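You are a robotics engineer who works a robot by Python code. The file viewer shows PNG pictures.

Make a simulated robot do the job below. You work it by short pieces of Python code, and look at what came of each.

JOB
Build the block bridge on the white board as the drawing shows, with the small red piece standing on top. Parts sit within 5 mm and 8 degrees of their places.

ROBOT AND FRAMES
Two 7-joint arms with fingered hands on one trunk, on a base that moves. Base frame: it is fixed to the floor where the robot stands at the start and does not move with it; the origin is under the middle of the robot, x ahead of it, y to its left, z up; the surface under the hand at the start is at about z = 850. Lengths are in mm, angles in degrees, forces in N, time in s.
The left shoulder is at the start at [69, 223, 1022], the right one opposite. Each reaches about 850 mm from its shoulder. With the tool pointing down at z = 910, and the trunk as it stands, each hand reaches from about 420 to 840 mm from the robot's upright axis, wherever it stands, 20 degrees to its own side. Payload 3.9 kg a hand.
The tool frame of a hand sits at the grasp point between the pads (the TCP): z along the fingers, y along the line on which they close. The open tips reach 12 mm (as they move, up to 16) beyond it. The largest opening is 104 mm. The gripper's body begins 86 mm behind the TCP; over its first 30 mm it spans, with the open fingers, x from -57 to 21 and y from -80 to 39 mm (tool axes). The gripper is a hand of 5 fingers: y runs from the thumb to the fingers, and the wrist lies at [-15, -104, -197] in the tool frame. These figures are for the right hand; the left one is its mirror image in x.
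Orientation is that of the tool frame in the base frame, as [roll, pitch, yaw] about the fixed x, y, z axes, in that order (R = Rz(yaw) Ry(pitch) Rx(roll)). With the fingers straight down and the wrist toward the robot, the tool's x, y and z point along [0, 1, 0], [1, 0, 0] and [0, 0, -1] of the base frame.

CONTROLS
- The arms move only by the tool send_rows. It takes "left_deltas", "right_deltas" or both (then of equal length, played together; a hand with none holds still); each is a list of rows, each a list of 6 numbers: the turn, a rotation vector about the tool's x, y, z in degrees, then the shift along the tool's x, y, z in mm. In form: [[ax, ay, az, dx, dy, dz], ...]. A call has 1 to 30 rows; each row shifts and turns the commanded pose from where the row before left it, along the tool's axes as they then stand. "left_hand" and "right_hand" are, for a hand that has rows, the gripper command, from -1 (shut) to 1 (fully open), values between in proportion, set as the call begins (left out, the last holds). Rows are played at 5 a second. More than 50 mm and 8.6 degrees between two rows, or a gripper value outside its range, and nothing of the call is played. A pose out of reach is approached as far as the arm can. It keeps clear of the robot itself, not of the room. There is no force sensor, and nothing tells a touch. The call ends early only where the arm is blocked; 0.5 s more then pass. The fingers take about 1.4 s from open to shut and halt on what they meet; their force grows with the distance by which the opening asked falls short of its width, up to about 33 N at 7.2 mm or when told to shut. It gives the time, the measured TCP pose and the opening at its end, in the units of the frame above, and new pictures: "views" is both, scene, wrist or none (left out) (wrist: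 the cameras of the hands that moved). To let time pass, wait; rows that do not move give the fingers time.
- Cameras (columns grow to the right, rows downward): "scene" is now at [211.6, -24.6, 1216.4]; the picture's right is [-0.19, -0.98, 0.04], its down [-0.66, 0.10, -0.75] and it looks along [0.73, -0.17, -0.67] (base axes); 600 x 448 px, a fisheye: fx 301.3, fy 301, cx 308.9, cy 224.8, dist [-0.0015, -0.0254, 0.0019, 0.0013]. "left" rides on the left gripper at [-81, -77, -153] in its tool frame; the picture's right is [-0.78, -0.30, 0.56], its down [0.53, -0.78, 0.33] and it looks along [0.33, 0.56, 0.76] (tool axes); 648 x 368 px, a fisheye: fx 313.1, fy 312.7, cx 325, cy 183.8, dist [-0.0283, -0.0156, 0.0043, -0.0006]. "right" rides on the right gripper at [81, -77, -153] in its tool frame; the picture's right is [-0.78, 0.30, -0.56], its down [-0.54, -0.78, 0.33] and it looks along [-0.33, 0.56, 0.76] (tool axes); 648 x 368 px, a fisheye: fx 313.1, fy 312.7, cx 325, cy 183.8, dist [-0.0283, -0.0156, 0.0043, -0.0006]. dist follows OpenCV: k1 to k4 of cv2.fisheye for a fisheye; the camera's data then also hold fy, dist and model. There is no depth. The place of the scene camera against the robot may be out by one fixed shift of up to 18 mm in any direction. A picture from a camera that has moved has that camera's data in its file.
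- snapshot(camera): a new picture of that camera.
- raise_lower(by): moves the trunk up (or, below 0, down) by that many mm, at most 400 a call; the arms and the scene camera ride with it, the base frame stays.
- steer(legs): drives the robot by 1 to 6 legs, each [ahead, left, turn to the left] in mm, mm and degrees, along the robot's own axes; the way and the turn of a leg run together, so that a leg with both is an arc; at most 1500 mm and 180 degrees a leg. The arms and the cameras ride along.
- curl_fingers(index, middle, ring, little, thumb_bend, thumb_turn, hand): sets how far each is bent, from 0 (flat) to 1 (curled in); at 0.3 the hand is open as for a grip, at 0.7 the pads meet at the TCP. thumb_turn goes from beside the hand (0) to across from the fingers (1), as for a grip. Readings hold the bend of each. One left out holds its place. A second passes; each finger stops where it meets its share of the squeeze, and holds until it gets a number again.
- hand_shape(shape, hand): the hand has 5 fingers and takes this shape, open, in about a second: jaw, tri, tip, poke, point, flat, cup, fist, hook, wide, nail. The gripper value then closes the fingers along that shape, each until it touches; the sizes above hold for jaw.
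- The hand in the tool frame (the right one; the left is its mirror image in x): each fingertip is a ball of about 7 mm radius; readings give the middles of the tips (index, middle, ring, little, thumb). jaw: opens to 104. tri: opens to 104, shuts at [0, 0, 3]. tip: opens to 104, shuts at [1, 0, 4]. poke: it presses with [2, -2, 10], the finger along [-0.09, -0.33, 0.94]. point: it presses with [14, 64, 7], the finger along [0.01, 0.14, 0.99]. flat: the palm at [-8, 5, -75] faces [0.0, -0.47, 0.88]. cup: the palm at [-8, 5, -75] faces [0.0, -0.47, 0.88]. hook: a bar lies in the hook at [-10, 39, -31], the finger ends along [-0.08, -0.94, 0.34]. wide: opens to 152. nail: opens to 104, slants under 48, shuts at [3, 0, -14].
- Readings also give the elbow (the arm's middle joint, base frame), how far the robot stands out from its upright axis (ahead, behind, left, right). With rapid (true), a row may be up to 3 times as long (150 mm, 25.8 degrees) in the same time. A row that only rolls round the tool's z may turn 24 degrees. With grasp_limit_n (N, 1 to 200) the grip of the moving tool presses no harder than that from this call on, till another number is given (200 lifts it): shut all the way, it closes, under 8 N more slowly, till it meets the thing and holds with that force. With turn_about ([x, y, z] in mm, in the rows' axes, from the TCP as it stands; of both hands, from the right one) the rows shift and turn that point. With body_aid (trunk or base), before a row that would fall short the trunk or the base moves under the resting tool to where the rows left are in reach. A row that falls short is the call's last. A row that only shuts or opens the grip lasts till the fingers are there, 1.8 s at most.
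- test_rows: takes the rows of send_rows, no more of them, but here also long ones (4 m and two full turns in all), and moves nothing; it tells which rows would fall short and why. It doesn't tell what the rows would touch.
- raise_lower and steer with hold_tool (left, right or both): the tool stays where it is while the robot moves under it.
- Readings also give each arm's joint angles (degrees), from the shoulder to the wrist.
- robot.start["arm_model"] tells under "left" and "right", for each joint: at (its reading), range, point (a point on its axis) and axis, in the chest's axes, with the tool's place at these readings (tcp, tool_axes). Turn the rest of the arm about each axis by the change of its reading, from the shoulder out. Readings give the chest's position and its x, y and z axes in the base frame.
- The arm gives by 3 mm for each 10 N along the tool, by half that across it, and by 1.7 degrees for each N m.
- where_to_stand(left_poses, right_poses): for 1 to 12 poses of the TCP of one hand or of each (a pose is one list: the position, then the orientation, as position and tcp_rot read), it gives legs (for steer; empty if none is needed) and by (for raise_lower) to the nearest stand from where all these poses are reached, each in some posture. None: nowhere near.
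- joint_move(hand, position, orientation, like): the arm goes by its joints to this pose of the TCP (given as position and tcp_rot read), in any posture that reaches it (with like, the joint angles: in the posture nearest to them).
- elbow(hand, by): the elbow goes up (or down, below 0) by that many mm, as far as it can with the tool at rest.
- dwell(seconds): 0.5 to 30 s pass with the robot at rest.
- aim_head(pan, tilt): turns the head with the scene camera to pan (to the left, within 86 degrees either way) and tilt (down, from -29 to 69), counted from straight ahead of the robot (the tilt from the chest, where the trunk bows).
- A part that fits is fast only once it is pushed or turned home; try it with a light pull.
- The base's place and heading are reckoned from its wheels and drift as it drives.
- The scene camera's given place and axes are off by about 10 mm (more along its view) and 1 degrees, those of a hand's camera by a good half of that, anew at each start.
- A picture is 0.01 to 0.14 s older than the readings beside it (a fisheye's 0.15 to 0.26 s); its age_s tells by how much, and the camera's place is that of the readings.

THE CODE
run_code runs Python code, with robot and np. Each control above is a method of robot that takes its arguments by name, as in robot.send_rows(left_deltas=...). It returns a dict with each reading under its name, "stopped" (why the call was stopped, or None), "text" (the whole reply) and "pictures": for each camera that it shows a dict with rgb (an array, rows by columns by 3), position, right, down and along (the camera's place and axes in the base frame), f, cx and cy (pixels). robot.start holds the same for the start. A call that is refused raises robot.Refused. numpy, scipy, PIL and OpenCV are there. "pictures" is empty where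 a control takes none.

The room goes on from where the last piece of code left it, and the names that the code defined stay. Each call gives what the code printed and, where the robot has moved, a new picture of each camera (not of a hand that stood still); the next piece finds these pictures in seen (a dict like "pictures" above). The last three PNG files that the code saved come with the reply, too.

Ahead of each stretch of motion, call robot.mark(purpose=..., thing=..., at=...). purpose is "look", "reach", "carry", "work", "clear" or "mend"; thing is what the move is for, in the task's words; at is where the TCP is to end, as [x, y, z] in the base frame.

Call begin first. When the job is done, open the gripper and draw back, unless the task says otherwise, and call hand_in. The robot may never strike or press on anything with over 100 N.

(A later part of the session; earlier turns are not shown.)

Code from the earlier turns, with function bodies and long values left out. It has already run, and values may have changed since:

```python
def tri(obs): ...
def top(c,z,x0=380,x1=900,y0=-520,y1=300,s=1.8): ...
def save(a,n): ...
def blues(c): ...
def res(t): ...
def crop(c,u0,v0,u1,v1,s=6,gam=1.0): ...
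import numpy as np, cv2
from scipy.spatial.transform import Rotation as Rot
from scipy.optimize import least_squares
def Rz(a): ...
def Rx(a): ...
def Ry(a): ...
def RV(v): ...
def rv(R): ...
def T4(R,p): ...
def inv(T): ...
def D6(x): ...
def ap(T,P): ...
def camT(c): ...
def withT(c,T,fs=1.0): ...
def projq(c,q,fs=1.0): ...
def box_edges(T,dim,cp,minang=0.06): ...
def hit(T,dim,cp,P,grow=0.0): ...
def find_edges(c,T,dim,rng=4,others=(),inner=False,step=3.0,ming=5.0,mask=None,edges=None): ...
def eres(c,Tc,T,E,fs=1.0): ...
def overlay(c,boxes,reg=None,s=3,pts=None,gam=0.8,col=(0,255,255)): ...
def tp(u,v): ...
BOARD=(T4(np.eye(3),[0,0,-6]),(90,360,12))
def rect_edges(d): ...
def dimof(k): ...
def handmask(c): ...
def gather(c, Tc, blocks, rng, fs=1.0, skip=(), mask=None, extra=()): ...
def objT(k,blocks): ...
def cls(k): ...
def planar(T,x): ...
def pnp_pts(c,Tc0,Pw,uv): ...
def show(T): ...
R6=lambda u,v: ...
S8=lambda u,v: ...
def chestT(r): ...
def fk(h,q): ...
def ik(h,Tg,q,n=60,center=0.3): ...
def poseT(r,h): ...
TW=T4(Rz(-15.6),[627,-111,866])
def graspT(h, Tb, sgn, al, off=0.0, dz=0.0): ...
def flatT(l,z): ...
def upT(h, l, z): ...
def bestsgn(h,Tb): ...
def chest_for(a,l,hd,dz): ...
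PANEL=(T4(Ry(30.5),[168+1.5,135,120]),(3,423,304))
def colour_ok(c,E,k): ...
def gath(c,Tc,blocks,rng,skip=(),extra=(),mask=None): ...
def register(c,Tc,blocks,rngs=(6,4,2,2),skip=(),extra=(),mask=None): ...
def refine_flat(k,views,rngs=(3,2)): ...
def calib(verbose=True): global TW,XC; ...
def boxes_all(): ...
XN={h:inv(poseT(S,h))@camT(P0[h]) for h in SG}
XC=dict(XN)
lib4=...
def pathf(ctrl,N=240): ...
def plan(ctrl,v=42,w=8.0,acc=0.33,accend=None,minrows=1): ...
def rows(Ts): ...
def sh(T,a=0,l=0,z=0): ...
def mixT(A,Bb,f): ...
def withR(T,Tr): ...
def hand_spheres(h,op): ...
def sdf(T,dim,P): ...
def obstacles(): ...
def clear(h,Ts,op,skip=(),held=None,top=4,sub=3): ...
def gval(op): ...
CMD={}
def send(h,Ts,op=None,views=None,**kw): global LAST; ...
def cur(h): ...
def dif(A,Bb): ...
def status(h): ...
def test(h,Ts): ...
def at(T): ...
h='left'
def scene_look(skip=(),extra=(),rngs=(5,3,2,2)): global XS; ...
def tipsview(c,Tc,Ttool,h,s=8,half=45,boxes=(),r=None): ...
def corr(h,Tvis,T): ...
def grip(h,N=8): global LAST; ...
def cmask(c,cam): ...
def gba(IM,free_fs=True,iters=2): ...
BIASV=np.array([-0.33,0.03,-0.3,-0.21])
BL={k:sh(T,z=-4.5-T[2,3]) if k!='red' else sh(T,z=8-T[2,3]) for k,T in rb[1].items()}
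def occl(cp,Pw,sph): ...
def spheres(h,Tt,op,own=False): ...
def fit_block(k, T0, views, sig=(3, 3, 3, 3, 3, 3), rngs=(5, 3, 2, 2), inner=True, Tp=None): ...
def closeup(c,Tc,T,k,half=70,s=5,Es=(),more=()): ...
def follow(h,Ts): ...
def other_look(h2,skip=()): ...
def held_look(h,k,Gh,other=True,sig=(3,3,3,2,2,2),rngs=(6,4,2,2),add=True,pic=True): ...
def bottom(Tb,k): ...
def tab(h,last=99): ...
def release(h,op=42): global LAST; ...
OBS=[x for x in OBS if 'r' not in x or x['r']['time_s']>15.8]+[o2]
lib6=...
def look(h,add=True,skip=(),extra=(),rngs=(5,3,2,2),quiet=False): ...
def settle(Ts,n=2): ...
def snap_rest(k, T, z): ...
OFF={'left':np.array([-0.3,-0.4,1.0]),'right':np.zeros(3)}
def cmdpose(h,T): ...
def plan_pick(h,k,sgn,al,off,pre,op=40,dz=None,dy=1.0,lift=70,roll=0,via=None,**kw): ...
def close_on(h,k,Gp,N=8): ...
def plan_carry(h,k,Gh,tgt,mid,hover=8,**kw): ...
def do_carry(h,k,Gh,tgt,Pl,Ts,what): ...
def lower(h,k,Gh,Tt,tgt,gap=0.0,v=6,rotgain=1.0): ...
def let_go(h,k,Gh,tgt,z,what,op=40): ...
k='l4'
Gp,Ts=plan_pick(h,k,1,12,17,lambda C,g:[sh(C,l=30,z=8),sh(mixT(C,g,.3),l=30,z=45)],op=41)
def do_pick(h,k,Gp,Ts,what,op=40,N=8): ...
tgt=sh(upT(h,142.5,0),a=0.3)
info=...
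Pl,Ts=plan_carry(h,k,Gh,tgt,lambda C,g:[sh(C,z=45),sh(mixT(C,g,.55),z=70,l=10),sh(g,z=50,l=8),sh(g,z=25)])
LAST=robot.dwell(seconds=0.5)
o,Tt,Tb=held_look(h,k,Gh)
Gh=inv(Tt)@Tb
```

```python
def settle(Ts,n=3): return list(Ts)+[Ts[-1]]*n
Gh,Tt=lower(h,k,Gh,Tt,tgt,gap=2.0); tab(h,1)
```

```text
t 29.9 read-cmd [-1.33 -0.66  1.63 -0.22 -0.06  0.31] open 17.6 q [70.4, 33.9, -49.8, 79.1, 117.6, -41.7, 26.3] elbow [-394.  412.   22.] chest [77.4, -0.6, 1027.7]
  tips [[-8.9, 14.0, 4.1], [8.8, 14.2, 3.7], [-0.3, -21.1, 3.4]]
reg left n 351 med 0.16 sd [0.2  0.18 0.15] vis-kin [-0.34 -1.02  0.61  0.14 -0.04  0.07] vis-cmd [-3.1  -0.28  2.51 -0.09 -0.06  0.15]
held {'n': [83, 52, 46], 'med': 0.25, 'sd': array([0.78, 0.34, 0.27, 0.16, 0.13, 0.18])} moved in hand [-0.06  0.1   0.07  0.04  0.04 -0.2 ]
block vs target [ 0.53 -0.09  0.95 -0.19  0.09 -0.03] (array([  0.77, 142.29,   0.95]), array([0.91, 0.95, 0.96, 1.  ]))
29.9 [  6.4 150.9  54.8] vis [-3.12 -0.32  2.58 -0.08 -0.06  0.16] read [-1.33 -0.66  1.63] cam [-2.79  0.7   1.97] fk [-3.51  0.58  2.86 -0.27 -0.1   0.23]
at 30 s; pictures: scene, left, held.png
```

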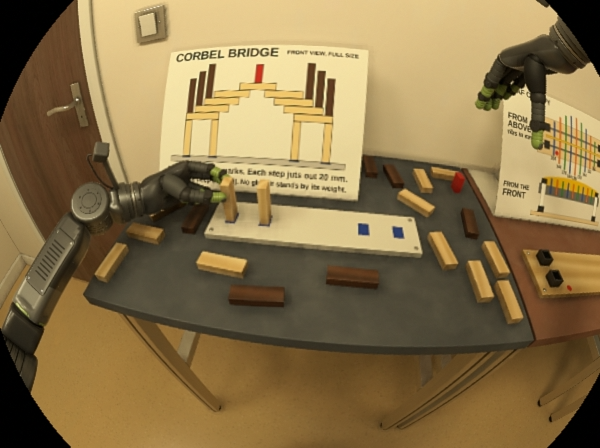

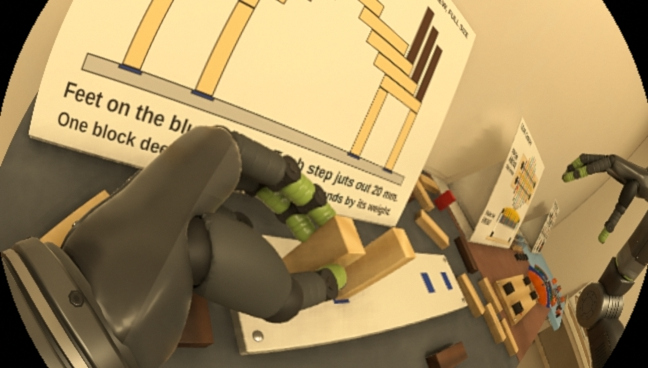

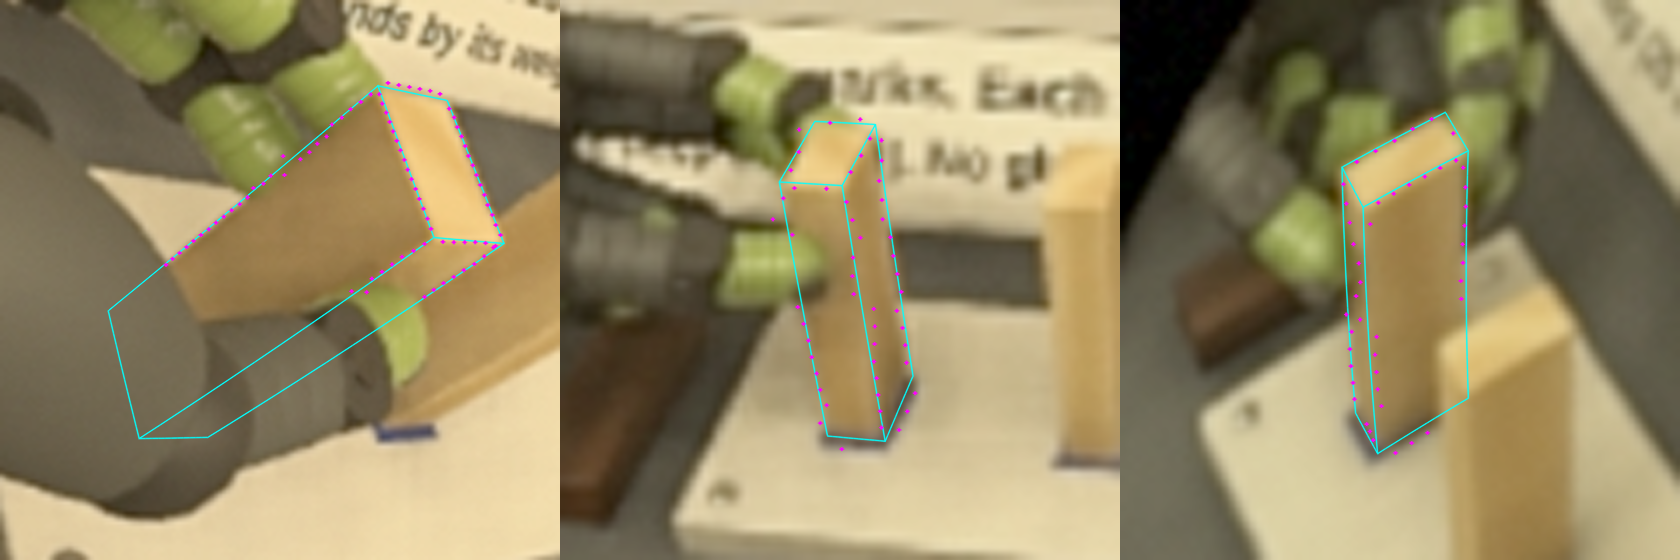

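```python
def nudge(h,d):
    C=cur(h); send(h,[C,sh(C,*d)])
nudge(h,[0,0,-1.0])
let_go(h,k,Gh,tgt,0,"left outer leg",op=42)
k='l2'
Gp,Ts=plan_pick(h,k,bestsgn(h,BL[k]),0,0,lambda C,g:[sh(C,l=30,z=8),sh(mixT(C,g,.3),l=30,z=45)],op=41,dy=1.5,accend=0.18)
```

```text
t 32.1 read-cmd [-2.22  1.06  1.93 -0.22 -0.06  0.31] open 40.6 q [70.2, 33.9, -49.7, 79.0, 117.6, -41.7, 26.0] elbow [-394.  412.   22.] chest [77.3, -0.6, 1027.7]
  tips [[-8.8, 28.1, 3.9], [7.7, 27.8, 3.7], [0.1, -29.3, 3.0]]
reg left n 358 med 0.16 sd [0.2  0.18 0.14] vis-kin [-1.64 -1.09  0.75  0.15 -0.08 -0.02] vis-cmd [-2.96  0.25  2.18 -0.11 -0.06  0.13]
held {'n': [83, 50, 46], 'med': 0.22, 'sd': array([0.88, 0.33, 0.28, 0.14, 0.13, 0.17])} moved in hand [ 0.03 -0.11  0.58  0.39  0.15 -0.01]
FREE block vs target [ 0.69  0.33  0.2   0.18  0.24 -0.07] (array([  0.84, 142.95,   0.2 ]), array([0.13, 0.17, 0.23, 0.28]))
rows 15 grasp [-55.1 295.4   1.5 180.    0.   83.6] 
 clear [(-2.1, 'l1', 'mid', np.float64(1.0)), (1.9, 'l4', 'thumb', np.float64(0.0)), (3.0, 'table', 'idx', np.float64(1.0)), (5.5, 'l2', 'thumb', np.float64(0.96)), (8.9, 'l3', 'thumb', np.float64(1.0)), (10.5, 'd1', 'lit', np.float64(0.0))] 
 every row is in reach (array([ 97.,  47., -75.,  96.,  71., -68.,  28.]), np.float64(0.0), array([-418.,  465.,  140.]), array([-157.,  322.,  198.]))
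at 32 s; pictures: scene, left, held.png
```

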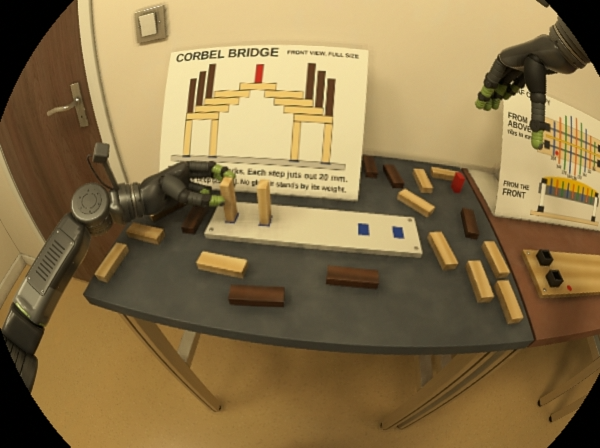

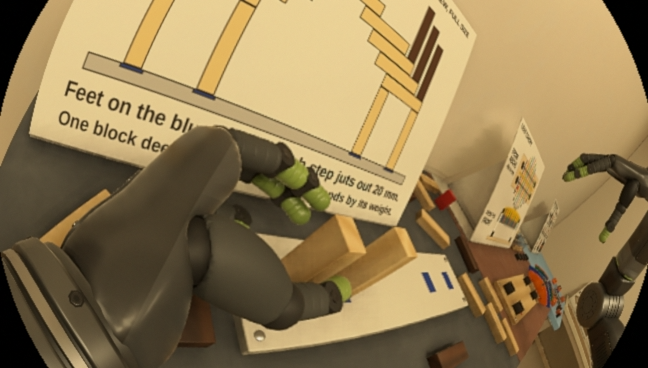

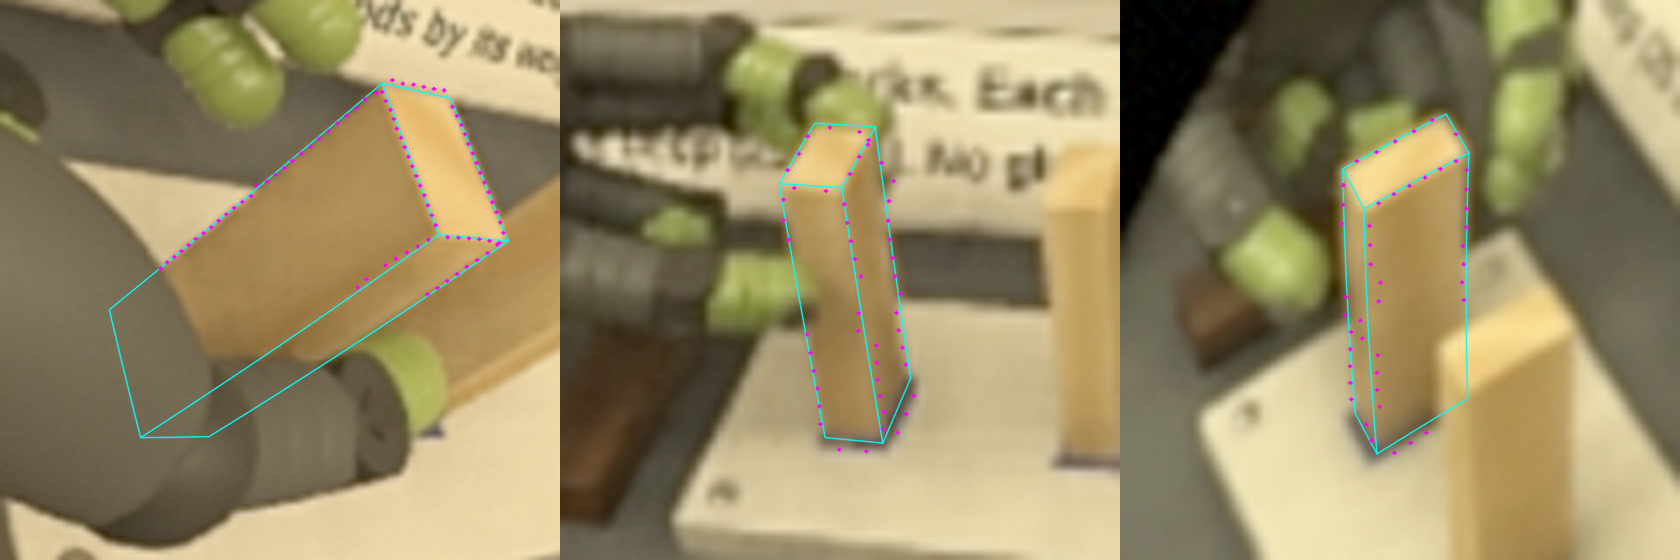

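```python
lib7=r'''
def offnow(h):
    c=robot.snapshot(camera=h)['pictures'][h]; ob=[x for x in OBS if x['h']==h and 'cmd' in x]
    if ob and np.allclose(ob[-1]['cmd'],CMD[h]): return (ob[-1]['Tc']@inv(XC[h]))[:3,3]-cur(h)[:3,3]
    return (inv(TW)@camT(c)@inv(XN[h]))[:3,3]-cur(h)[:3,3]
def actual(h,Ts,oe):
    o0=offnow(h); n=len(Ts)-1
    return [sh(T,*(o0+(oe-o0)*i/n)) for i,T in enumerate(Ts)]
def plan_pick(h,k,sgn,al,off,pre,op=40,dz=None,dy=1.5,lift=70,roll=0,via=None,accend=0.18,**kw):
    dz=6+0.11*abs(al) if dz is None else dz
    Gp=graspT(h,BL[k],sgn,al,off,dz)@T4(np.eye(3),[0,dy,0])
    if roll: Gp=T4(RV(BL[k][:3,0]*roll)@Gp[:3,:3],Gp[:3,3])
    g=sh(Gp,*(-OFF[h])); C=cur(h)
    ctrl=[C]+pre(C,g)+(via(g) if via else [sh(g,z=lift),sh(g,z=28)])+[g]
    Ts=plan(ctrl,accend=accend,**kw); Ta=actual(h,Ts,OFF[h])
    print(k,'rows',len(Ts)-1,'grasp',show(Gp),'\n clear',clear(h,Ta,op,top=6),'\n',test(h,Ts),follow(h,Ts))
    return Gp,Ts
def plan_carry(h,k,Gh,tgt,mid,hover=8,**kw):
    Pl=tgt@inv(Gh); g=sh(Pl,*(-OFFP[h])); C=cur(h); hv=sh(g,z=hover)
    Ts=plan([C]+mid(C,g)+[hv],**kw); Ta=actual(h,Ts,OFFP[h]); op=25 if k!='red' else 15
    print('rows',len(Ts)-1,'place',show(Pl),'\n clear',clear(h,Ta[2:],op,skip=[k],held=(Gh,dimof(k)),top=7),'\n at place',clear(h,[sh(Pl,z=hover),Pl],op+15,skip=[k],top=3),'\n',test(h,Ts),follow(h,Ts))
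    return Pl,Ts
'''
exec(lib7.replace('round(i/','round(i/'))
exec(lib4[lib4.index('def clear'):lib4.index('def gval')].replace("round(i/(len(Ts)-1),2)","round(float(i/(len(Ts)-1)),2)"))
OFF['left']=np.array([-1,1,1.3]); OFFP={'left':np.array([-2.5,0.3,2.0]),'right':np.zeros(3)}
calib()
out=lambda C,g:[sh(C,l=30,z=8),sh(mixT(C,g,.3),l=30,z=45)]
for kk,sg in [('l1',1),('l3',1),('l6',bestsgn(h,BL['l6']))]:
    plan_pick(h,kk,sg,0,0,out,op=40)
```

```text
TW [ 627.9 -109.3  861.3    0.     0.   -15.6] sd [0.59 0.62 0.57 0.06] 
 L [-0.22 -0.31  0.76  5.49 -1.48  5.04] [0.04 0.06 0.06 0.34 0.3  0.85] 
 R [ 0.29  0.96 -0.26 -8.09 -1.24 -2.85] [0.12 0.11 0.11 0.76 0.81 1.01] rms 0.97
l1 rows 17 grasp [ 18.6 286.1   1.5 180.    0.  139.6] 
 clear [(3.0, 'table', 'mid', 1.0), (4.0, 'l4', 'thumb', 0.0), (5.0, 'l1', 'thumb', 1.0), (12.5, 'd1', 'lit', 0.0), (22.2, 'l2', 'body', 0.0), (22.4, 'board', 'lit', 0.0)] 
 every row is in reach (array([110.,  23., -97.,  74.,  61., -86.,  86.]), np.float64(0.0), array([-320.,  371.,  200.]), array([-60., 215., 197.]))
l3 rows 20 grasp [-132.3  326.1    1.5  180.     0.    -4. ] 
 clear [(3.0, 'table', 'idx', 1.0), (4.0, 'l4', 'thumb', 0.0), (5.0, 'l3', 'thumb', 0.97), (12.5, 'd1', 'lit', 0.0), (19.6, 'l1', 'body', 0.02), (22.2, 'l2', 'body', 0.0)] 
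 every row is in reach (array([ 97.,  44., -74.,  71., 119., -96., -79.]), np.float64(0.0), array([-406.,  457.,  143.]), array([-109.,  428.,  197.]))
l6 rows 15 grasp [-100.5  129.7    1.5  180.     0.    84.8] 
 clear [(2.5, 'l4', 'idx', 0.4), (3.0, 'table', 'idx', 1.0), (5.0, 'l6', 'thumb', 1.0), (12.5, 'd1', 'lit', 0.0), (17.0, 'board', 'mid', 1.0), (19.6, 'l1', 'body', 0.0)] 
 every row is in reach (array([104.,  33., -85., 112.,  62., -76.,  61.]), np.float64(0.0), array([-353.,  414.,  171.]), array([-202.,  153.,  197.]))
at 32 s; pictures: scene
```

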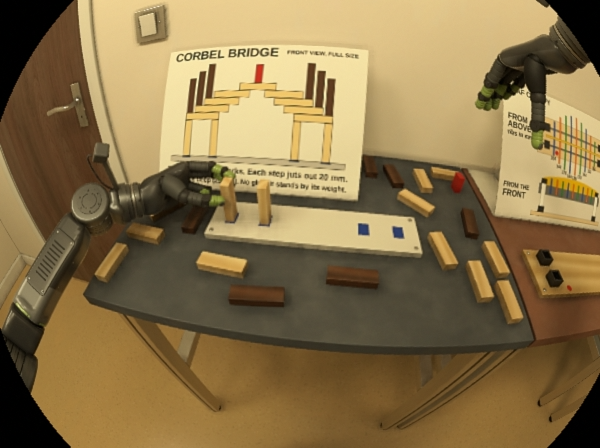

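```python
ALL=list(OBS); OBS=[x for x in ALL if 'r' not in x or x['r']['time_s']<24]; calib(); OBS=ALL; tab(h)
k='l1'
Gp,Ts=plan_pick(h,k,1,0,0,out,op=40)
Gh=do_pick(h,k,Gp,Ts,"light block for the left lintel",op=40)
tgt=sh(flatT(112.5,75),a=0.5)
def like(tgt,Gh,h):
    # choose the half-turn of the target that keeps the wrist toward the robot
    return tgt if (tgt@inv(Gh))[0,1]>0 else tgt@T4(Rz(180),[0,0,0])
tgt=like(tgt,Gh,h)
Pl,Ts=plan_carry(h,k,Gh,tgt,lambda C,g:[sh(C,z=60),sh(mixT(C,g,.25),z=110),sh(g,z=55,l=10),sh(g,z=25)])
```

```text
TW [ 628.  -109.2  862.4    0.     0.   -15.6] sd [0.65 0.6  0.62 0.08] 
 L [-0.22 -0.26  0.67  4.72 -2.03  4.59] [0.06 0.07 0.08 0.37 0.36 0.83] 
 R [ 0.33  0.94 -0.31 -7.38 -1.7  -3.49] [0.12 0.11 0.12 0.79 0.86 1.03] rms 0.9
15.9 [ 3.9 89.7 51.9] vis [-1.34  0.75  1.88  0.27 -0.19  0.06] read [-0.99  1.8   1.73] cam [-1.07  0.04  1.57] fk [-2.58  1.04  3.26  0.09 -0.17  0.24]
17.6 [ 3.9 89.7 51.9] vis [-1.48  0.44  1.19  0.3  -0.14  0.06] read [-0.26 -0.07  1.63] cam [-1.11 -0.1   1.04] fk [-3.    0.25  2.38  0.23 -0.18  0.14]
9.8 [-110.8  211.3    3.2] vis [-0.76 -0.02  0.42 -0.06  0.13  0.12] read [-0.08 -0.68 -0.15] cam [-0.59  0.09  0.31] fk [-3.45 -0.6   3.1  -0.23 -0.14  0.27]
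23.4 [-153.   267.3    2.2] vis [-2.01  3.39  1.31  0.17  0.22  0.02] read [-2.27  2.36  1.2 ] cam [-2.44  4.16  1.05] fk [-4.48  3.52  2.43  0.04 -0.13  0.13]
27.9 [  3.6 150.9  63.7] vis [-3.44  0.28  4.77  0.12 -0.07  0.06] read [-1.24 -0.03  1.83] cam [-3.12  0.82  2.81] fk [-4.11  0.53  3.12 -0.02 -0.11  0.1 ]
28.4 [  3.6 150.9  63.7] vis [-3.87  0.03  3.88  0.2  -0.09  0.01] read [-1.37  0.04  1.93] cam [-3.23  0.89  2.9 ] fk [-4.26  0.44  3.88  0.05 -0.16  0.02]
29.9 [  6.4 150.6  55.2] vis [-3.3  -0.07  2.7  -0.04 -0.04  0.18] read [-1.33 -0.66  1.63] cam [-2.79  0.7   1.97] fk [-3.51  0.58  2.86 -0.27 -0.1   0.23]
32.1 [  6.4 150.6  54.2] vis [-3.18  0.47  2.37 -0.05 -0.06  0.16] read [-2.22  1.06  1.93] cam [-1.37  1.32  1.5 ] fk [-3.43  1.39  2.15 -0.2  -0.15  0.31]
l1 rows 17 grasp [ 18.6 286.1   1.5 180.    0.  139.6] 
 clear [(3.0, 'table', 'mid', 1.0), (4.3, 'l4', 'thumb', 0.02), (5.0, 'l1', 'thumb', 1.0), (12.3, 'd1', 'lit', 0.0), (21.8, 'board', 'lit', 0.0), (22.0, 'l2', 'body', 0.0)] 
 every row is in reach (array([110.,  23., -97.,  74.,  61., -86.,  86.]), np.float64(0.0), array([-320.,  371.,  200.]), array([-60., 215., 197.]))
read vs grasp [-1.28  0.78  1.72  0.15 -0.13 -0.03]
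t 37.5 read-cmd [-2.31  1.88  2.92  0.08 -0.06 -0.03] open 19.2 q [108.8, 23.9, -93.8, 74.8, 59.4, -87.3, 85.4] elbow [-324.  377.  197.] chest [76.6, -1.4, 1030.5]
  tips [[-9.4, 16.2, 3.5], [7.0, 16.1, 3.8], [0.7, -20.3, 2.4]]
reg left n 141 med 0.13 sd [0.41 0.86 0.5 ] vis-kin [ 0.18 -1.71 -2.77 -1.08  1.64  0.01] vis-cmd [-2.04  1.7   2.48 -0.14  0.27 -0.16]
tool vs grasp [-1.04  0.7   1.18 -0.14  0.27 -0.16]
{'n': [98], 'med': 0.14, 'sd': array([0.59, 0.12, 0.18, 0.13, 0.23, 0.36])} block moved [-0.4   0.5  -0.14 -1.27  1.14  0.63] 
 in hand [ -0.6  -1.2   7.3 178.6   0.1 179.2] tips on block [[9.0, 17.2, 4.2], [-7.4, 17.3, 4.0], [-1.6, -19.2, 4.5]]
rows 12 place [  1.5 113.1  89.9 178.6  -0.1  89.2] 
 clear [(8.0, 'l4', 'held', 1.0), (8.0, 'l5', 'held', 1.0), (18.2, 'l4', 'mid', 1.0), (18.9, 'l5', 'idx', 1.0), (25.7, 'table', 'held', 0.0), (26.3, 'l2', 'held', 0.0), (27.3, 'd1', 'held', 0.0)] 
 at place [(16.7, 'l4', 'mid', 1.0), (17.3, 'l5', 'idx', 1.0), (79.2, 'board', 'thumb', 1.0)] 
 every row is in reach (array([114.,  18., -85.,  83.,  72., -75.,  51.]), np.float64(0.0), array([-310.,  345.,  232.]), array([-105.,  129.,  290.]))
at 37 s; pictures: scene, left, grip.png
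```

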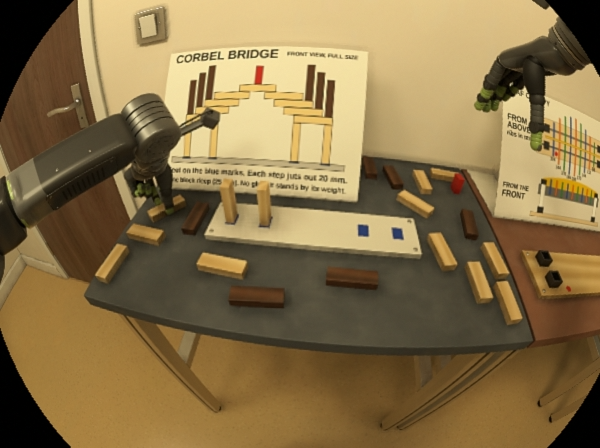

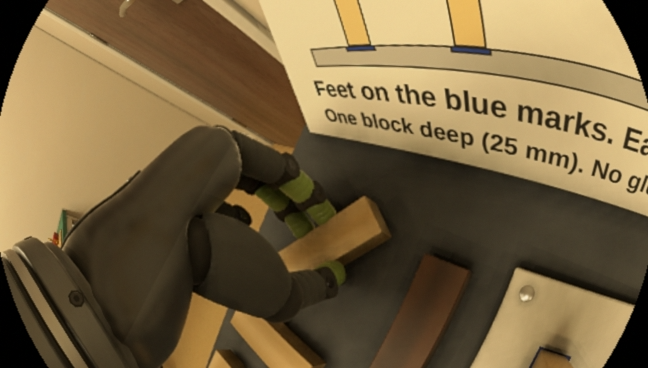

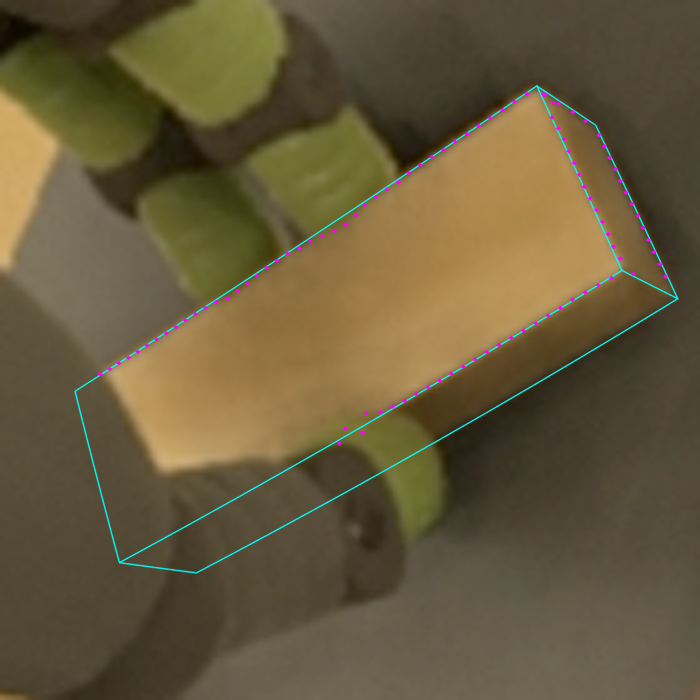

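```python
Gh,Tt=do_carry(h,k,Gh,tgt,Pl,Ts,"left lintel onto the legs"); print(show(Gh))
```

```text
t 40.6 read-cmd [-2.97 -1.49  0.87  0.02 -0.08  0.07] open 19.0 q [114.4, 18.5, -83.5, 83.8, 70.8, -76.5, 51.3] elbow [-309.  350.  228.] chest [77.4, -0.9, 1027.5]
  tips [[-9.4, 16.2, 3.5], [7.0, 16.1, 3.8], [0.7, -20.3, 2.4]]
reg left n 326 med 0.17 sd [0.53 0.3  0.35] vis-kin [-0.01 -0.95  0.52 -0.12 -0.03 -0.24] vis-cmd [-2.84 -0.97 -0.24 -0.08 -0.06 -0.18]
held {'n': [115, 50, 48], 'med': 0.21, 'sd': array([0.61, 0.39, 0.26, 0.16, 0.19, 0.31])} moved in hand [ 0.11  0.41 -0.69  1.4  -1.56  0.29]
block vs target [-0.23 -0.87  5.06  1.32 -1.62  0.11] (array([  0.49, 111.8 ,  80.07]), array([78.85, 79.56, 80.58, 81.29]))
[  -0.2   -1.1    8.  -179.9   -1.3  178.9]
at 41 s; pictures: scene, left, held.png
```

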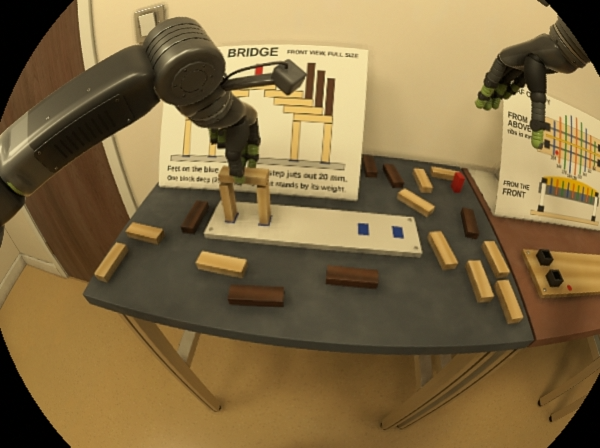

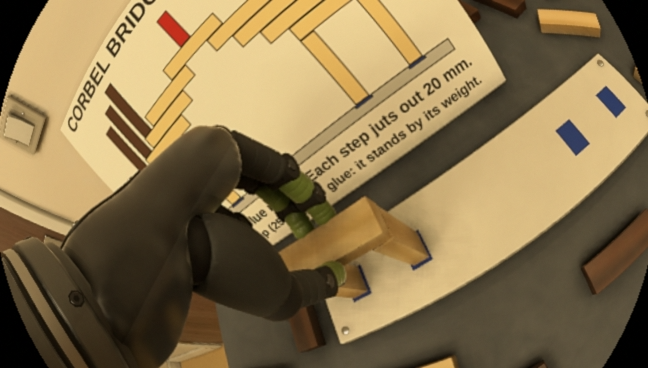

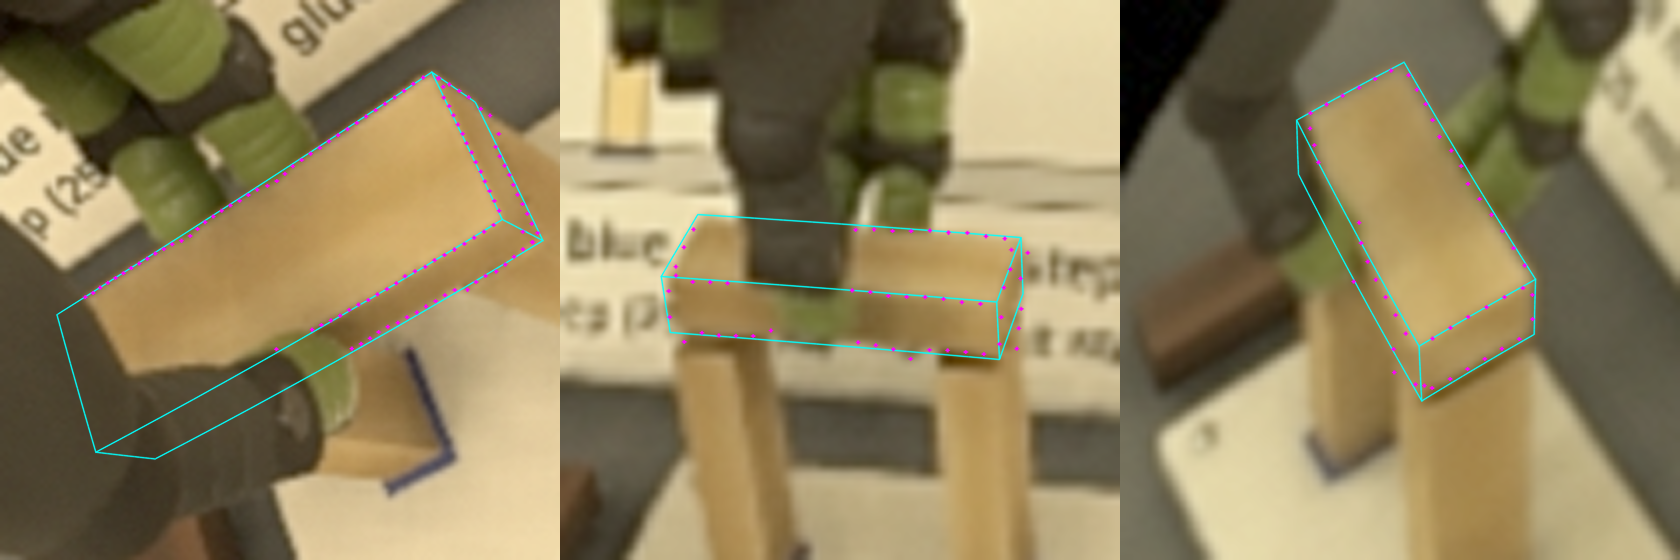

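```python
lib8=r'''
def fit_block(k,T0,views,sig=(3,3,3,3,3,3),rngs=(5,3,2,2),inner=True,Tp=None):
    T=T0.copy();Tp=T0 if Tp is None else Tp;oth=[(v,dimof(j)) for j,v in BL.items() if j!=k]+[BOARD,PANEL];sig=np.array(sig,float)
    nv=len(views); off=np.zeros((nv,3)); so=np.array([0.6 if np.linalg.norm(Tc[:3,3]-T0[:3,3])<260 else 0.35 for _,Tc,_ in views])*(1 if nv>1 else 1e-3)
    for rng in rngs:
        Es=[]
        for i,(c,Tc,sph) in enumerate(views):
            Tv=sh(T,*off[i]);E=find_edges(withT(c,Tc),Tv,dimof(k),rng,oth,inner=inner and rng<=3,step=2.5,ming=4)
            E=colour_ok(c,E,k)
            if len(E): E=E[occl(Tc[:3,3],ap(Tv,E[:,:3]),sph)]
            if len(E)>2: Es.append((c,Tc,E,i))
        npri=6+3*nv
        def f(x):
            Tn=T@D6(x[:6]);d=inv(Tp)@Tn;o=x[6:].reshape(nv,3)
            return np.concatenate([(eres(c,Tc,sh(Tn,*o[i]),E)+BIASV[cls(k)]*E[:,8])*(0.6+0.4*E[:,8]) for c,Tc,E,i in Es]+[np.r_[rv(d[:3,:3]),d[:3,3]]/sig*0.6,(o/so[:,None]).ravel()*0.6])
        def loss(z):
            o=np.array([np.log1p(z),1/(1+z),-1/(1+z)**2]);o[0,-npri:]=z[-npri:];o[1,-npri:]=1;o[2,-npri:]=0;return o
        r=least_squares(f,np.r_[np.zeros(6),off.ravel()],loss=loss,f_scale=1.0 if rng>3 else 0.4);T=T@D6(r.x[:6]);off=r.x[6:].reshape(nv,3)
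    sd=np.sqrt(np.diag(np.linalg.inv(r.jac.T@r.jac)))[:6]*0.6
    return T,dict(n=[len(e[2]) for e in Es],med=round(float(np.median(np.abs(r.fun[:-npri]))) if Es else 9,2),sd=sd.round(2),off=np.abs(off).max(1).round(1)),[e[:3] for e in Es]
'''
exec(lib8)
o,Tt,Tb=held_look(h,k,Gh,add=False); Gh=inv(Tt)@Tb; print('block vs target',dif(tgt,Tb),bottom(Tb,k),show(Gh))
```

```text
reg left n 324 med 0.16 sd [0.53 0.3  0.36] vis-kin [-0.07 -0.98  0.62 -0.09 -0.04 -0.23] vis-cmd [-2.87 -0.98 -0.17 -0.07 -0.07 -0.18]
held {'n': [114, 49, 48], 'med': 0.19, 'sd': array([0.7 , 0.48, 0.31, 0.45, 0.44, 0.52]), 'off': array([0.3, 0.2, 0.2])} moved in hand [ 0.14  0.12 -0.36  0.05 -0.49  0.  ]
block vs target [-0.11 -0.76  4.78  1.39 -2.11  0.11] (array([  0.67, 111.92,  79.79]), array([78.42, 79.35, 80.23, 81.16])) [  -0.1   -1.     8.4 -179.4   -1.4  178.9]
at 41 s; pictures: held.png
```

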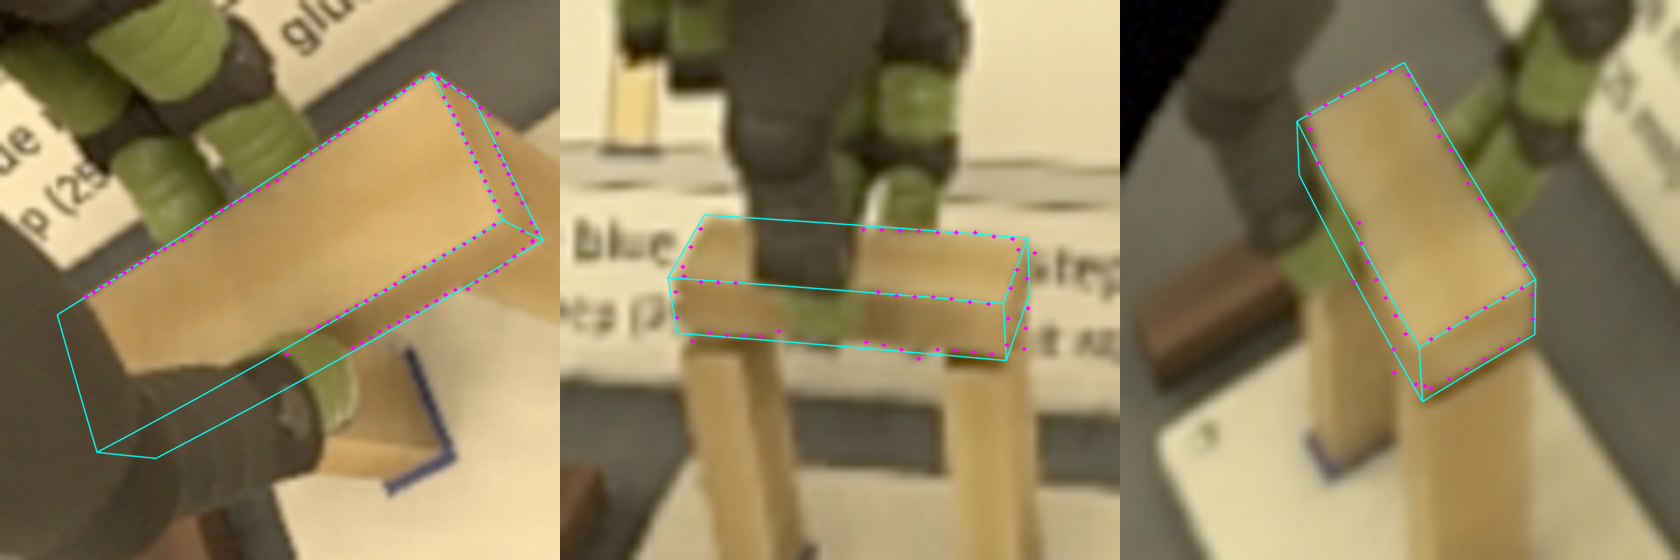

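```python
def held_look(h,k,Gh,other=True,sig=(1.0,0.35,3,2,2,2),rngs=(5,3,2,2),add=True,pic=True,Gp=None):
    o=look(h,skip=[k],add=add,extra=[(inv(TW)@poseT(LAST,h)@Gh,np.array(dimof(k))+4)]); Tt=o['Tc']@inv(XC[h]); T0=Tt@Gh
    BL[k]=T0; op=max(LAST[h+'_opening'],25 if k!='red' else 15)
    sp=spheres(h,Tt,op); vs=[(o['c'],o['Tc'],[spheres(h,Tt,op,True)])]
    c,Tc=scene_look(skip=[k],extra=[(T0,dimof(k))]); vs.append((c,Tc,[sp]))
    if other and OTHER:
        h2='left' if h=='right' else 'right'; c,Tc=other_look(h2,[k]); vs.append((c,Tc,[sp,spheres(h2,Tc@inv(XC[h2]),LAST[h2+'_opening'],True)]))
    Tp=T4(Tt[:3,:3]@GPRI[:3,:3],T0[:3,3])
    Tb,info,Es=fit_block(k,T0,vs,sig,rngs,Tp=Tp); BL[k]=Tb
    print('held',info,'moved in hand',dif(T0,Tb))
    if pic:
        ims=[closeup(vs[0][0],vs[0][1],Tb,k,70,4,Es)]+[closeup(c,Tc,Tb,k,40,7,Es) for c,Tc,_ in vs[1:]]
        save(np.concatenate(ims,1),'held.png')
    return o,Tt,Tb
OTHER=True
GPRI=T4(Rot.from_euler('xyz',[179.7,0.1,179.0],degrees=True).as_matrix(),[0,0,0])
src=lib6[lib6.index('def close_on'):lib6.index('def plan_carry')].replace("(1.5,0.7,3,2,3,0.5)","(0.4,0.1,3,2,4,0.3)").replace("    grip(h,N); status(h)","    global GPRI\n    grip(h,N); status(h)").replace("    return Gh","    GPRI=Gh.copy()\n    return Gh"); exec(src)
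o,Tt,Tb=held_look(h,k,Gh,add=False,pic=False); Gh=inv(Tt)@Tb; print('block vs target',dif(tgt,Tb),bottom(Tb,k),show(Gh))
Gh,Tt=lower(h,k,Gh,Tt,tgt,gap=1.0,rotgain=0.8)
```

```text
reg left n 324 med 0.16 sd [0.53 0.3  0.34] vis-kin [-0.03 -0.97  0.56 -0.11 -0.03 -0.24] vis-cmd [-2.85 -0.98 -0.21 -0.07 -0.06 -0.19]
held {'n': [116, 49, 48], 'med': 0.25, 'sd': array([0.61, 0.32, 0.26, 0.47, 0.47, 0.58]), 'off': array([0.4, 0.2, 0.2])} moved in hand [-0.01 -0.1  -0.04 -1.08  0.43 -0.63]
block vs target [-0.1  -0.86  4.7   0.29 -1.69 -0.51] (array([  0.62, 111.68,  79.7 ]), array([79.14, 79.53, 79.87, 80.27])) [  -0.2   -1.     8.4 -179.8   -0.3  179.5]
t 41.9 read-cmd [-1.68 -1.02 -0.71  0.17 -0.22  0.16] open 18.9 q [114.2, 17.9, -83.5, 82.2, 71.7, -77.2, 50.5] elbow [-308.  345.  229.] chest [77.4, -1.0, 1027.5]
  tips [[-9.4, 16.2, 3.5], [7.0, 16.1, 3.8], [0.7, -20.3, 2.4]]
reg left n 316 med 0.16 sd [0.47 0.3  0.3 ] vis-kin [ 0.01 -0.22  0.84 -0.01 -0.24 -0.08] vis-cmd [-1.57  0.3  -0.21  0.13 -0.1  -0.01]
held {'n': [96, 50, 49], 'med': 0.2, 'sd': array([0.64, 0.29, 0.24, 0.49, 0.46, 0.56]), 'off': array([0.6, 0.2, 0.2])} moved in hand [ 0.1   0.21  0.25 -0.18 -0.17 -1.01]
block vs target [ 1.38  1.52  1.25  0.08 -0.54 -0.94] (array([  1.95, 114.03,  76.25]), array([76.07, 76.19, 76.31, 76.42]))
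at 42 s; pictures: scene, left, held.png
```

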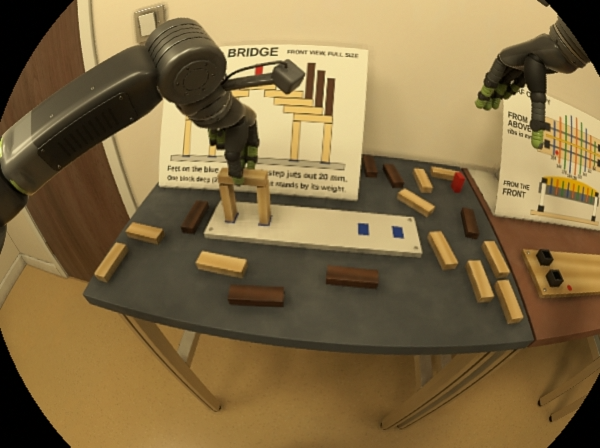

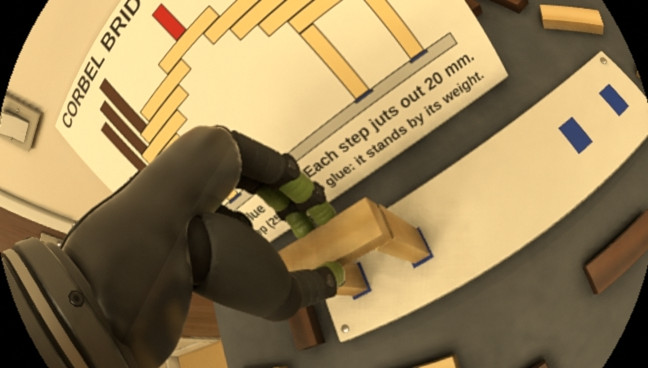

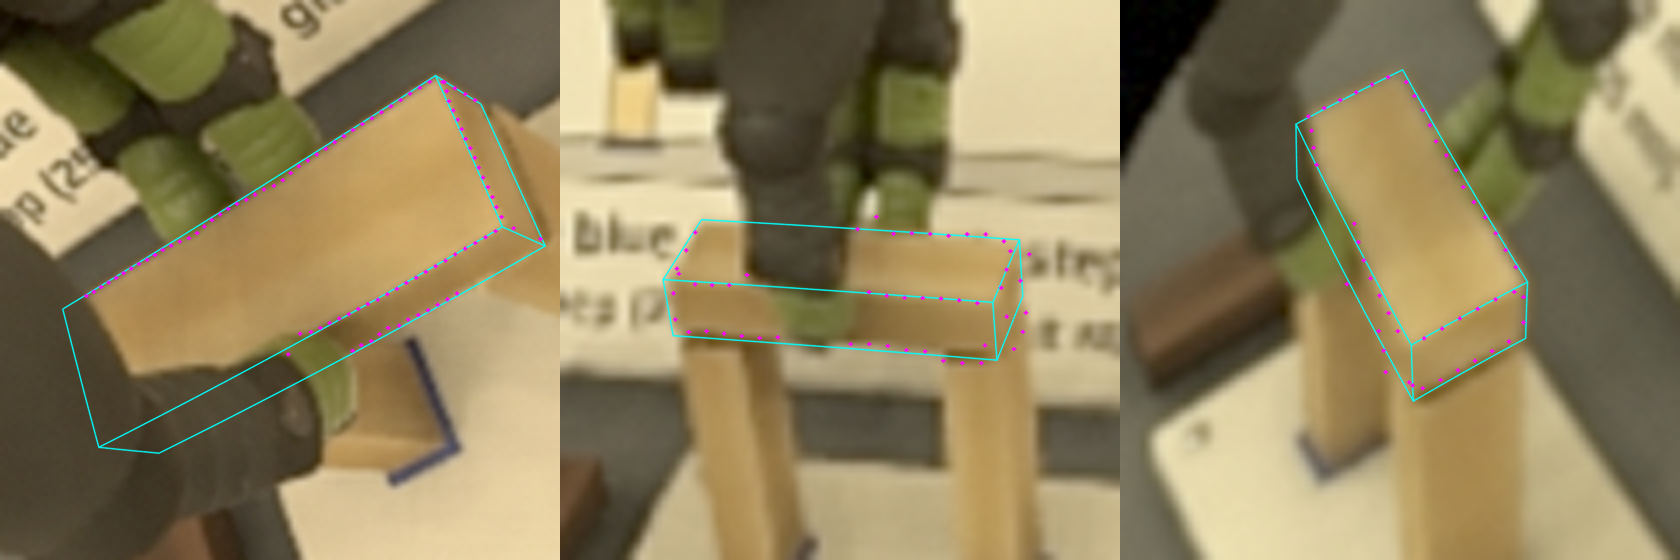

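```python
C=cur(h); send(h,[C,sh(C,-0.9,-0.8,-0.4),sh(C,-1.0,-0.9,-1.2)])
let_go(h,k,Gh,tgt,75,"left lintel",op=42)
up=lambda C,g:[sh(C,z=35),sh(mixT(C,g,.35),z=75)]
k='l6'
Gp,Ts=plan_pick(h,k,bestsgn(h,BL[k]),0,0,up,op=41,lift=100)
```

```text
t 44.1 read-cmd [-0.13 -0.59  2.29  0.17 -0.22  0.16] open 39.6 q [114.1, 17.9, -83.5, 82.4, 71.7, -77.2, 50.7] elbow [-309.  346.  226.] chest [77.4, -1.0, 1027.5]
  tips [[-8.9, 28.3, 3.5], [8.1, 28.1, 4.8], [-0.4, -28.6, 3.0]]
reg left n 319 med 0.15 sd [0.45 0.3  0.31] vis-kin [-0.01 -0.47 -0.27  0.09 -0.14 -0.1 ] vis-cmd [-1.29  0.38  0.92  0.14 -0.1   0.01]
held {'n': [110, 45, 46], 'med': 0.11, 'sd': array([0.57, 0.29, 0.22, 0.46, 0.43, 0.54]), 'off': array([0.2, 0.1, 0.1])} moved in hand [-0.38 -0.44 -1.71 -0.14  0.2   0.11]
FREE block vs target [ 0.29  0.26 -0.53 -0.05 -0.35 -0.81] (array([  0.83, 112.75,  74.47]), array([74.36, 74.42, 74.51, 74.57]))
l6 rows 10 grasp [-100.5  129.7    1.5  180.     0.    84.8] 
 clear [(3.0, 'table', 'idx', 1.0), (5.5, 'l6', 'thumb', 1.0), (5.9, 'l1', 'thumb', 0.0), (16.8, 'board', 'mid', 1.0), (17.8, 'l4', 'mid', 0.0), (18.6, 'l5', 'idx', 0.0)] 
 every row is in reach (array([106.,  33., -88., 112.,  63., -74.,  62.]), np.float64(0.0), array([-354.,  415.,  180.]), array([-202.,  153.,  197.]))
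at 44 s; pictures: scene, left, held.png
```

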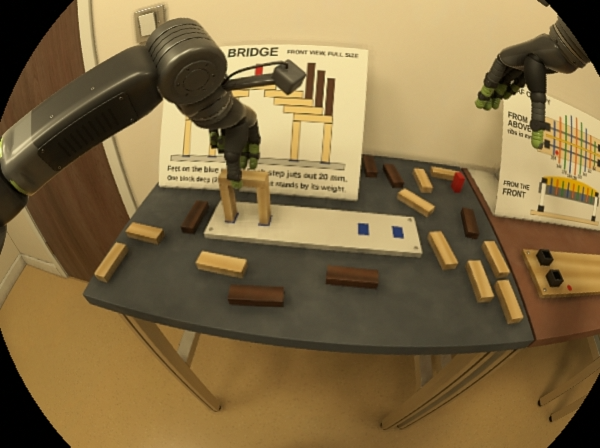

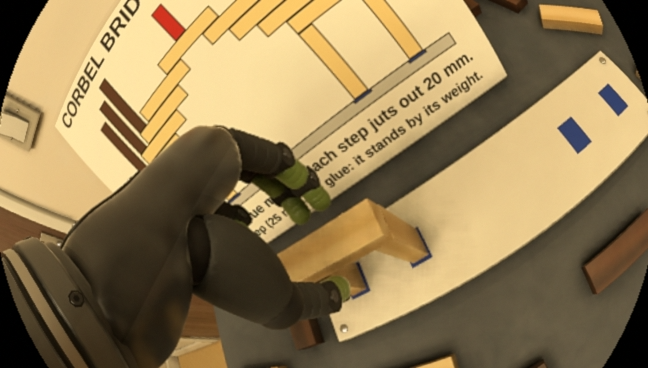

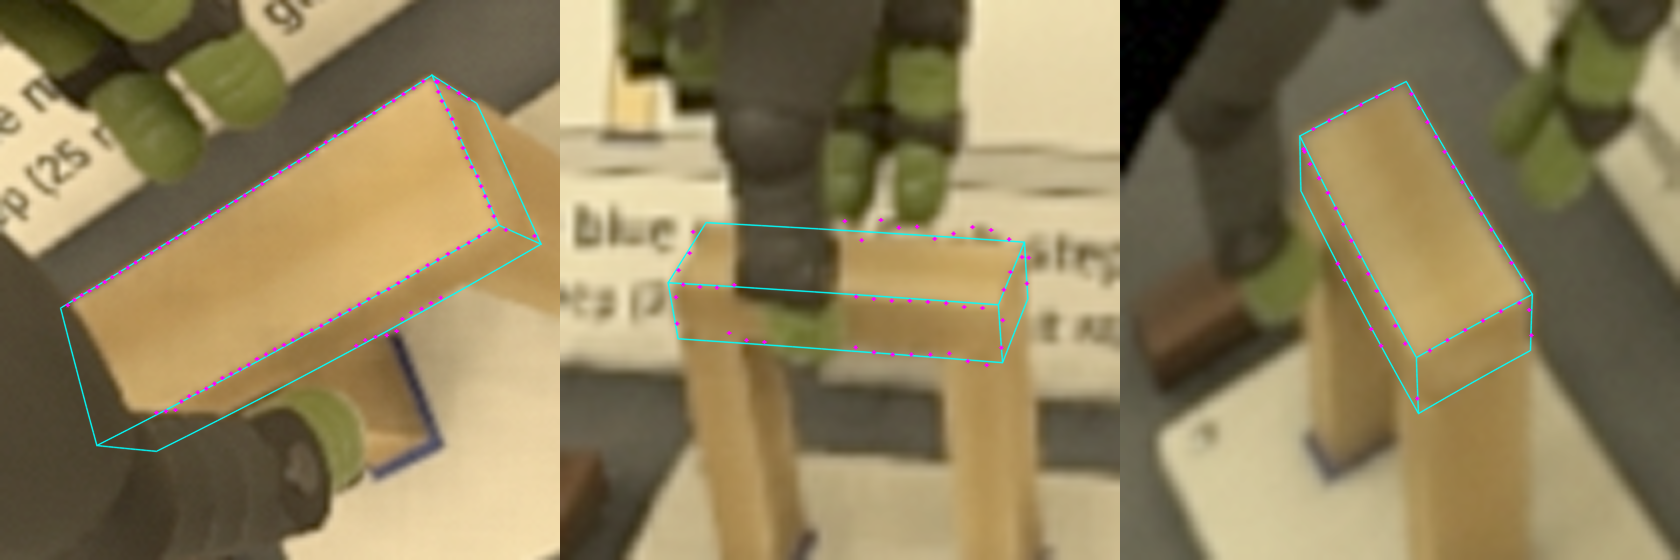

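```python
Gh=do_pick(h,k,Gp,Ts,"light block for the first left step",op=41)
tgt=like(sh(flatT(92.5,90),a=0.4),Gh,h)
OFFP['left']=np.array([-2.5,-0.3,0.5])
flatmid=lambda C,g:[sh(C,z=60),sh(mixT(C,g,.25),z=g[2,3]*0.75+35),sh(g,z=55,a=-10),sh(g,z=25)]
Pl,Ts=plan_carry(h,k,Gh,tgt,flatmid)
```

```text
read vs grasp [-1.36 -0.67 -1.88  0.09 -0.11  0.14]
t 48.2 read-cmd [-2.65  0.25 -0.18  0.09 -0.11  0.14] open 20.6 q [107.1, 33.4, -88.1, 113.0, 63.0, -74.2, 63.0] elbow [-355.  415.  184.] chest [77.2, -0.6, 1027.2]
  tips [[-9.6, 17.2, 5.0], [9.5, 17.7, 4.2], [0.4, -19.2, 2.8]]
reg left n 406 med 0.24 sd [0.21 0.26 0.09] vis-kin [ 0.46 -0.25  0.78  0.07  0.01 -0.08] vis-cmd [-2.54  0.91  1.09  0.15  0.13  0.05]
tool vs grasp [-1.54 -0.09 -0.21  0.15  0.13  0.05]
{'n': [117], 'med': 0.14, 'sd': array([0.33, 0.1 , 0.21, 0.16, 0.16, 0.27]), 'off': array([0.])} block moved [ 0.43  0.66 -0.13  0.02 -0.08  0.12] 
 in hand [   0.9    0.4    5.9 -179.8    0.1  179.9] tips on block [[10.5, 16.8, 0.8], [-8.6, 17.3, 1.7], [0.5, -19.6, 3.2]]
rows 10 place [   0.    91.6  103.4 -179.8   -0.1   89.9] 
 clear [(8.0, 'l1', 'held', 1.0), (12.0, 'l1', 'mid', 1.0), (23.0, 'l5', 'held', 1.0), (23.6, 'l4', 'held', 1.0), (24.5, 'table', 'held', 0.0), (25.2, 'd2', 'held', 0.0), (26.4, 'l5', 'idx', 1.0)] 
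 at place [(10.0, 'l1', 'mid', 1.0), (21.2, 'l5', 'idx', 1.0), (37.8, 'l4', 'mid', 1.0)] 
 every row is in reach (array([117.,  14., -85.,  79.,  75., -78.,  51.]), np.float64(0.0), array([-302.,  324.,  244.]), array([-101.,  107.,  309.]))
at 48 s; pictures: scene, left, grip.png
```

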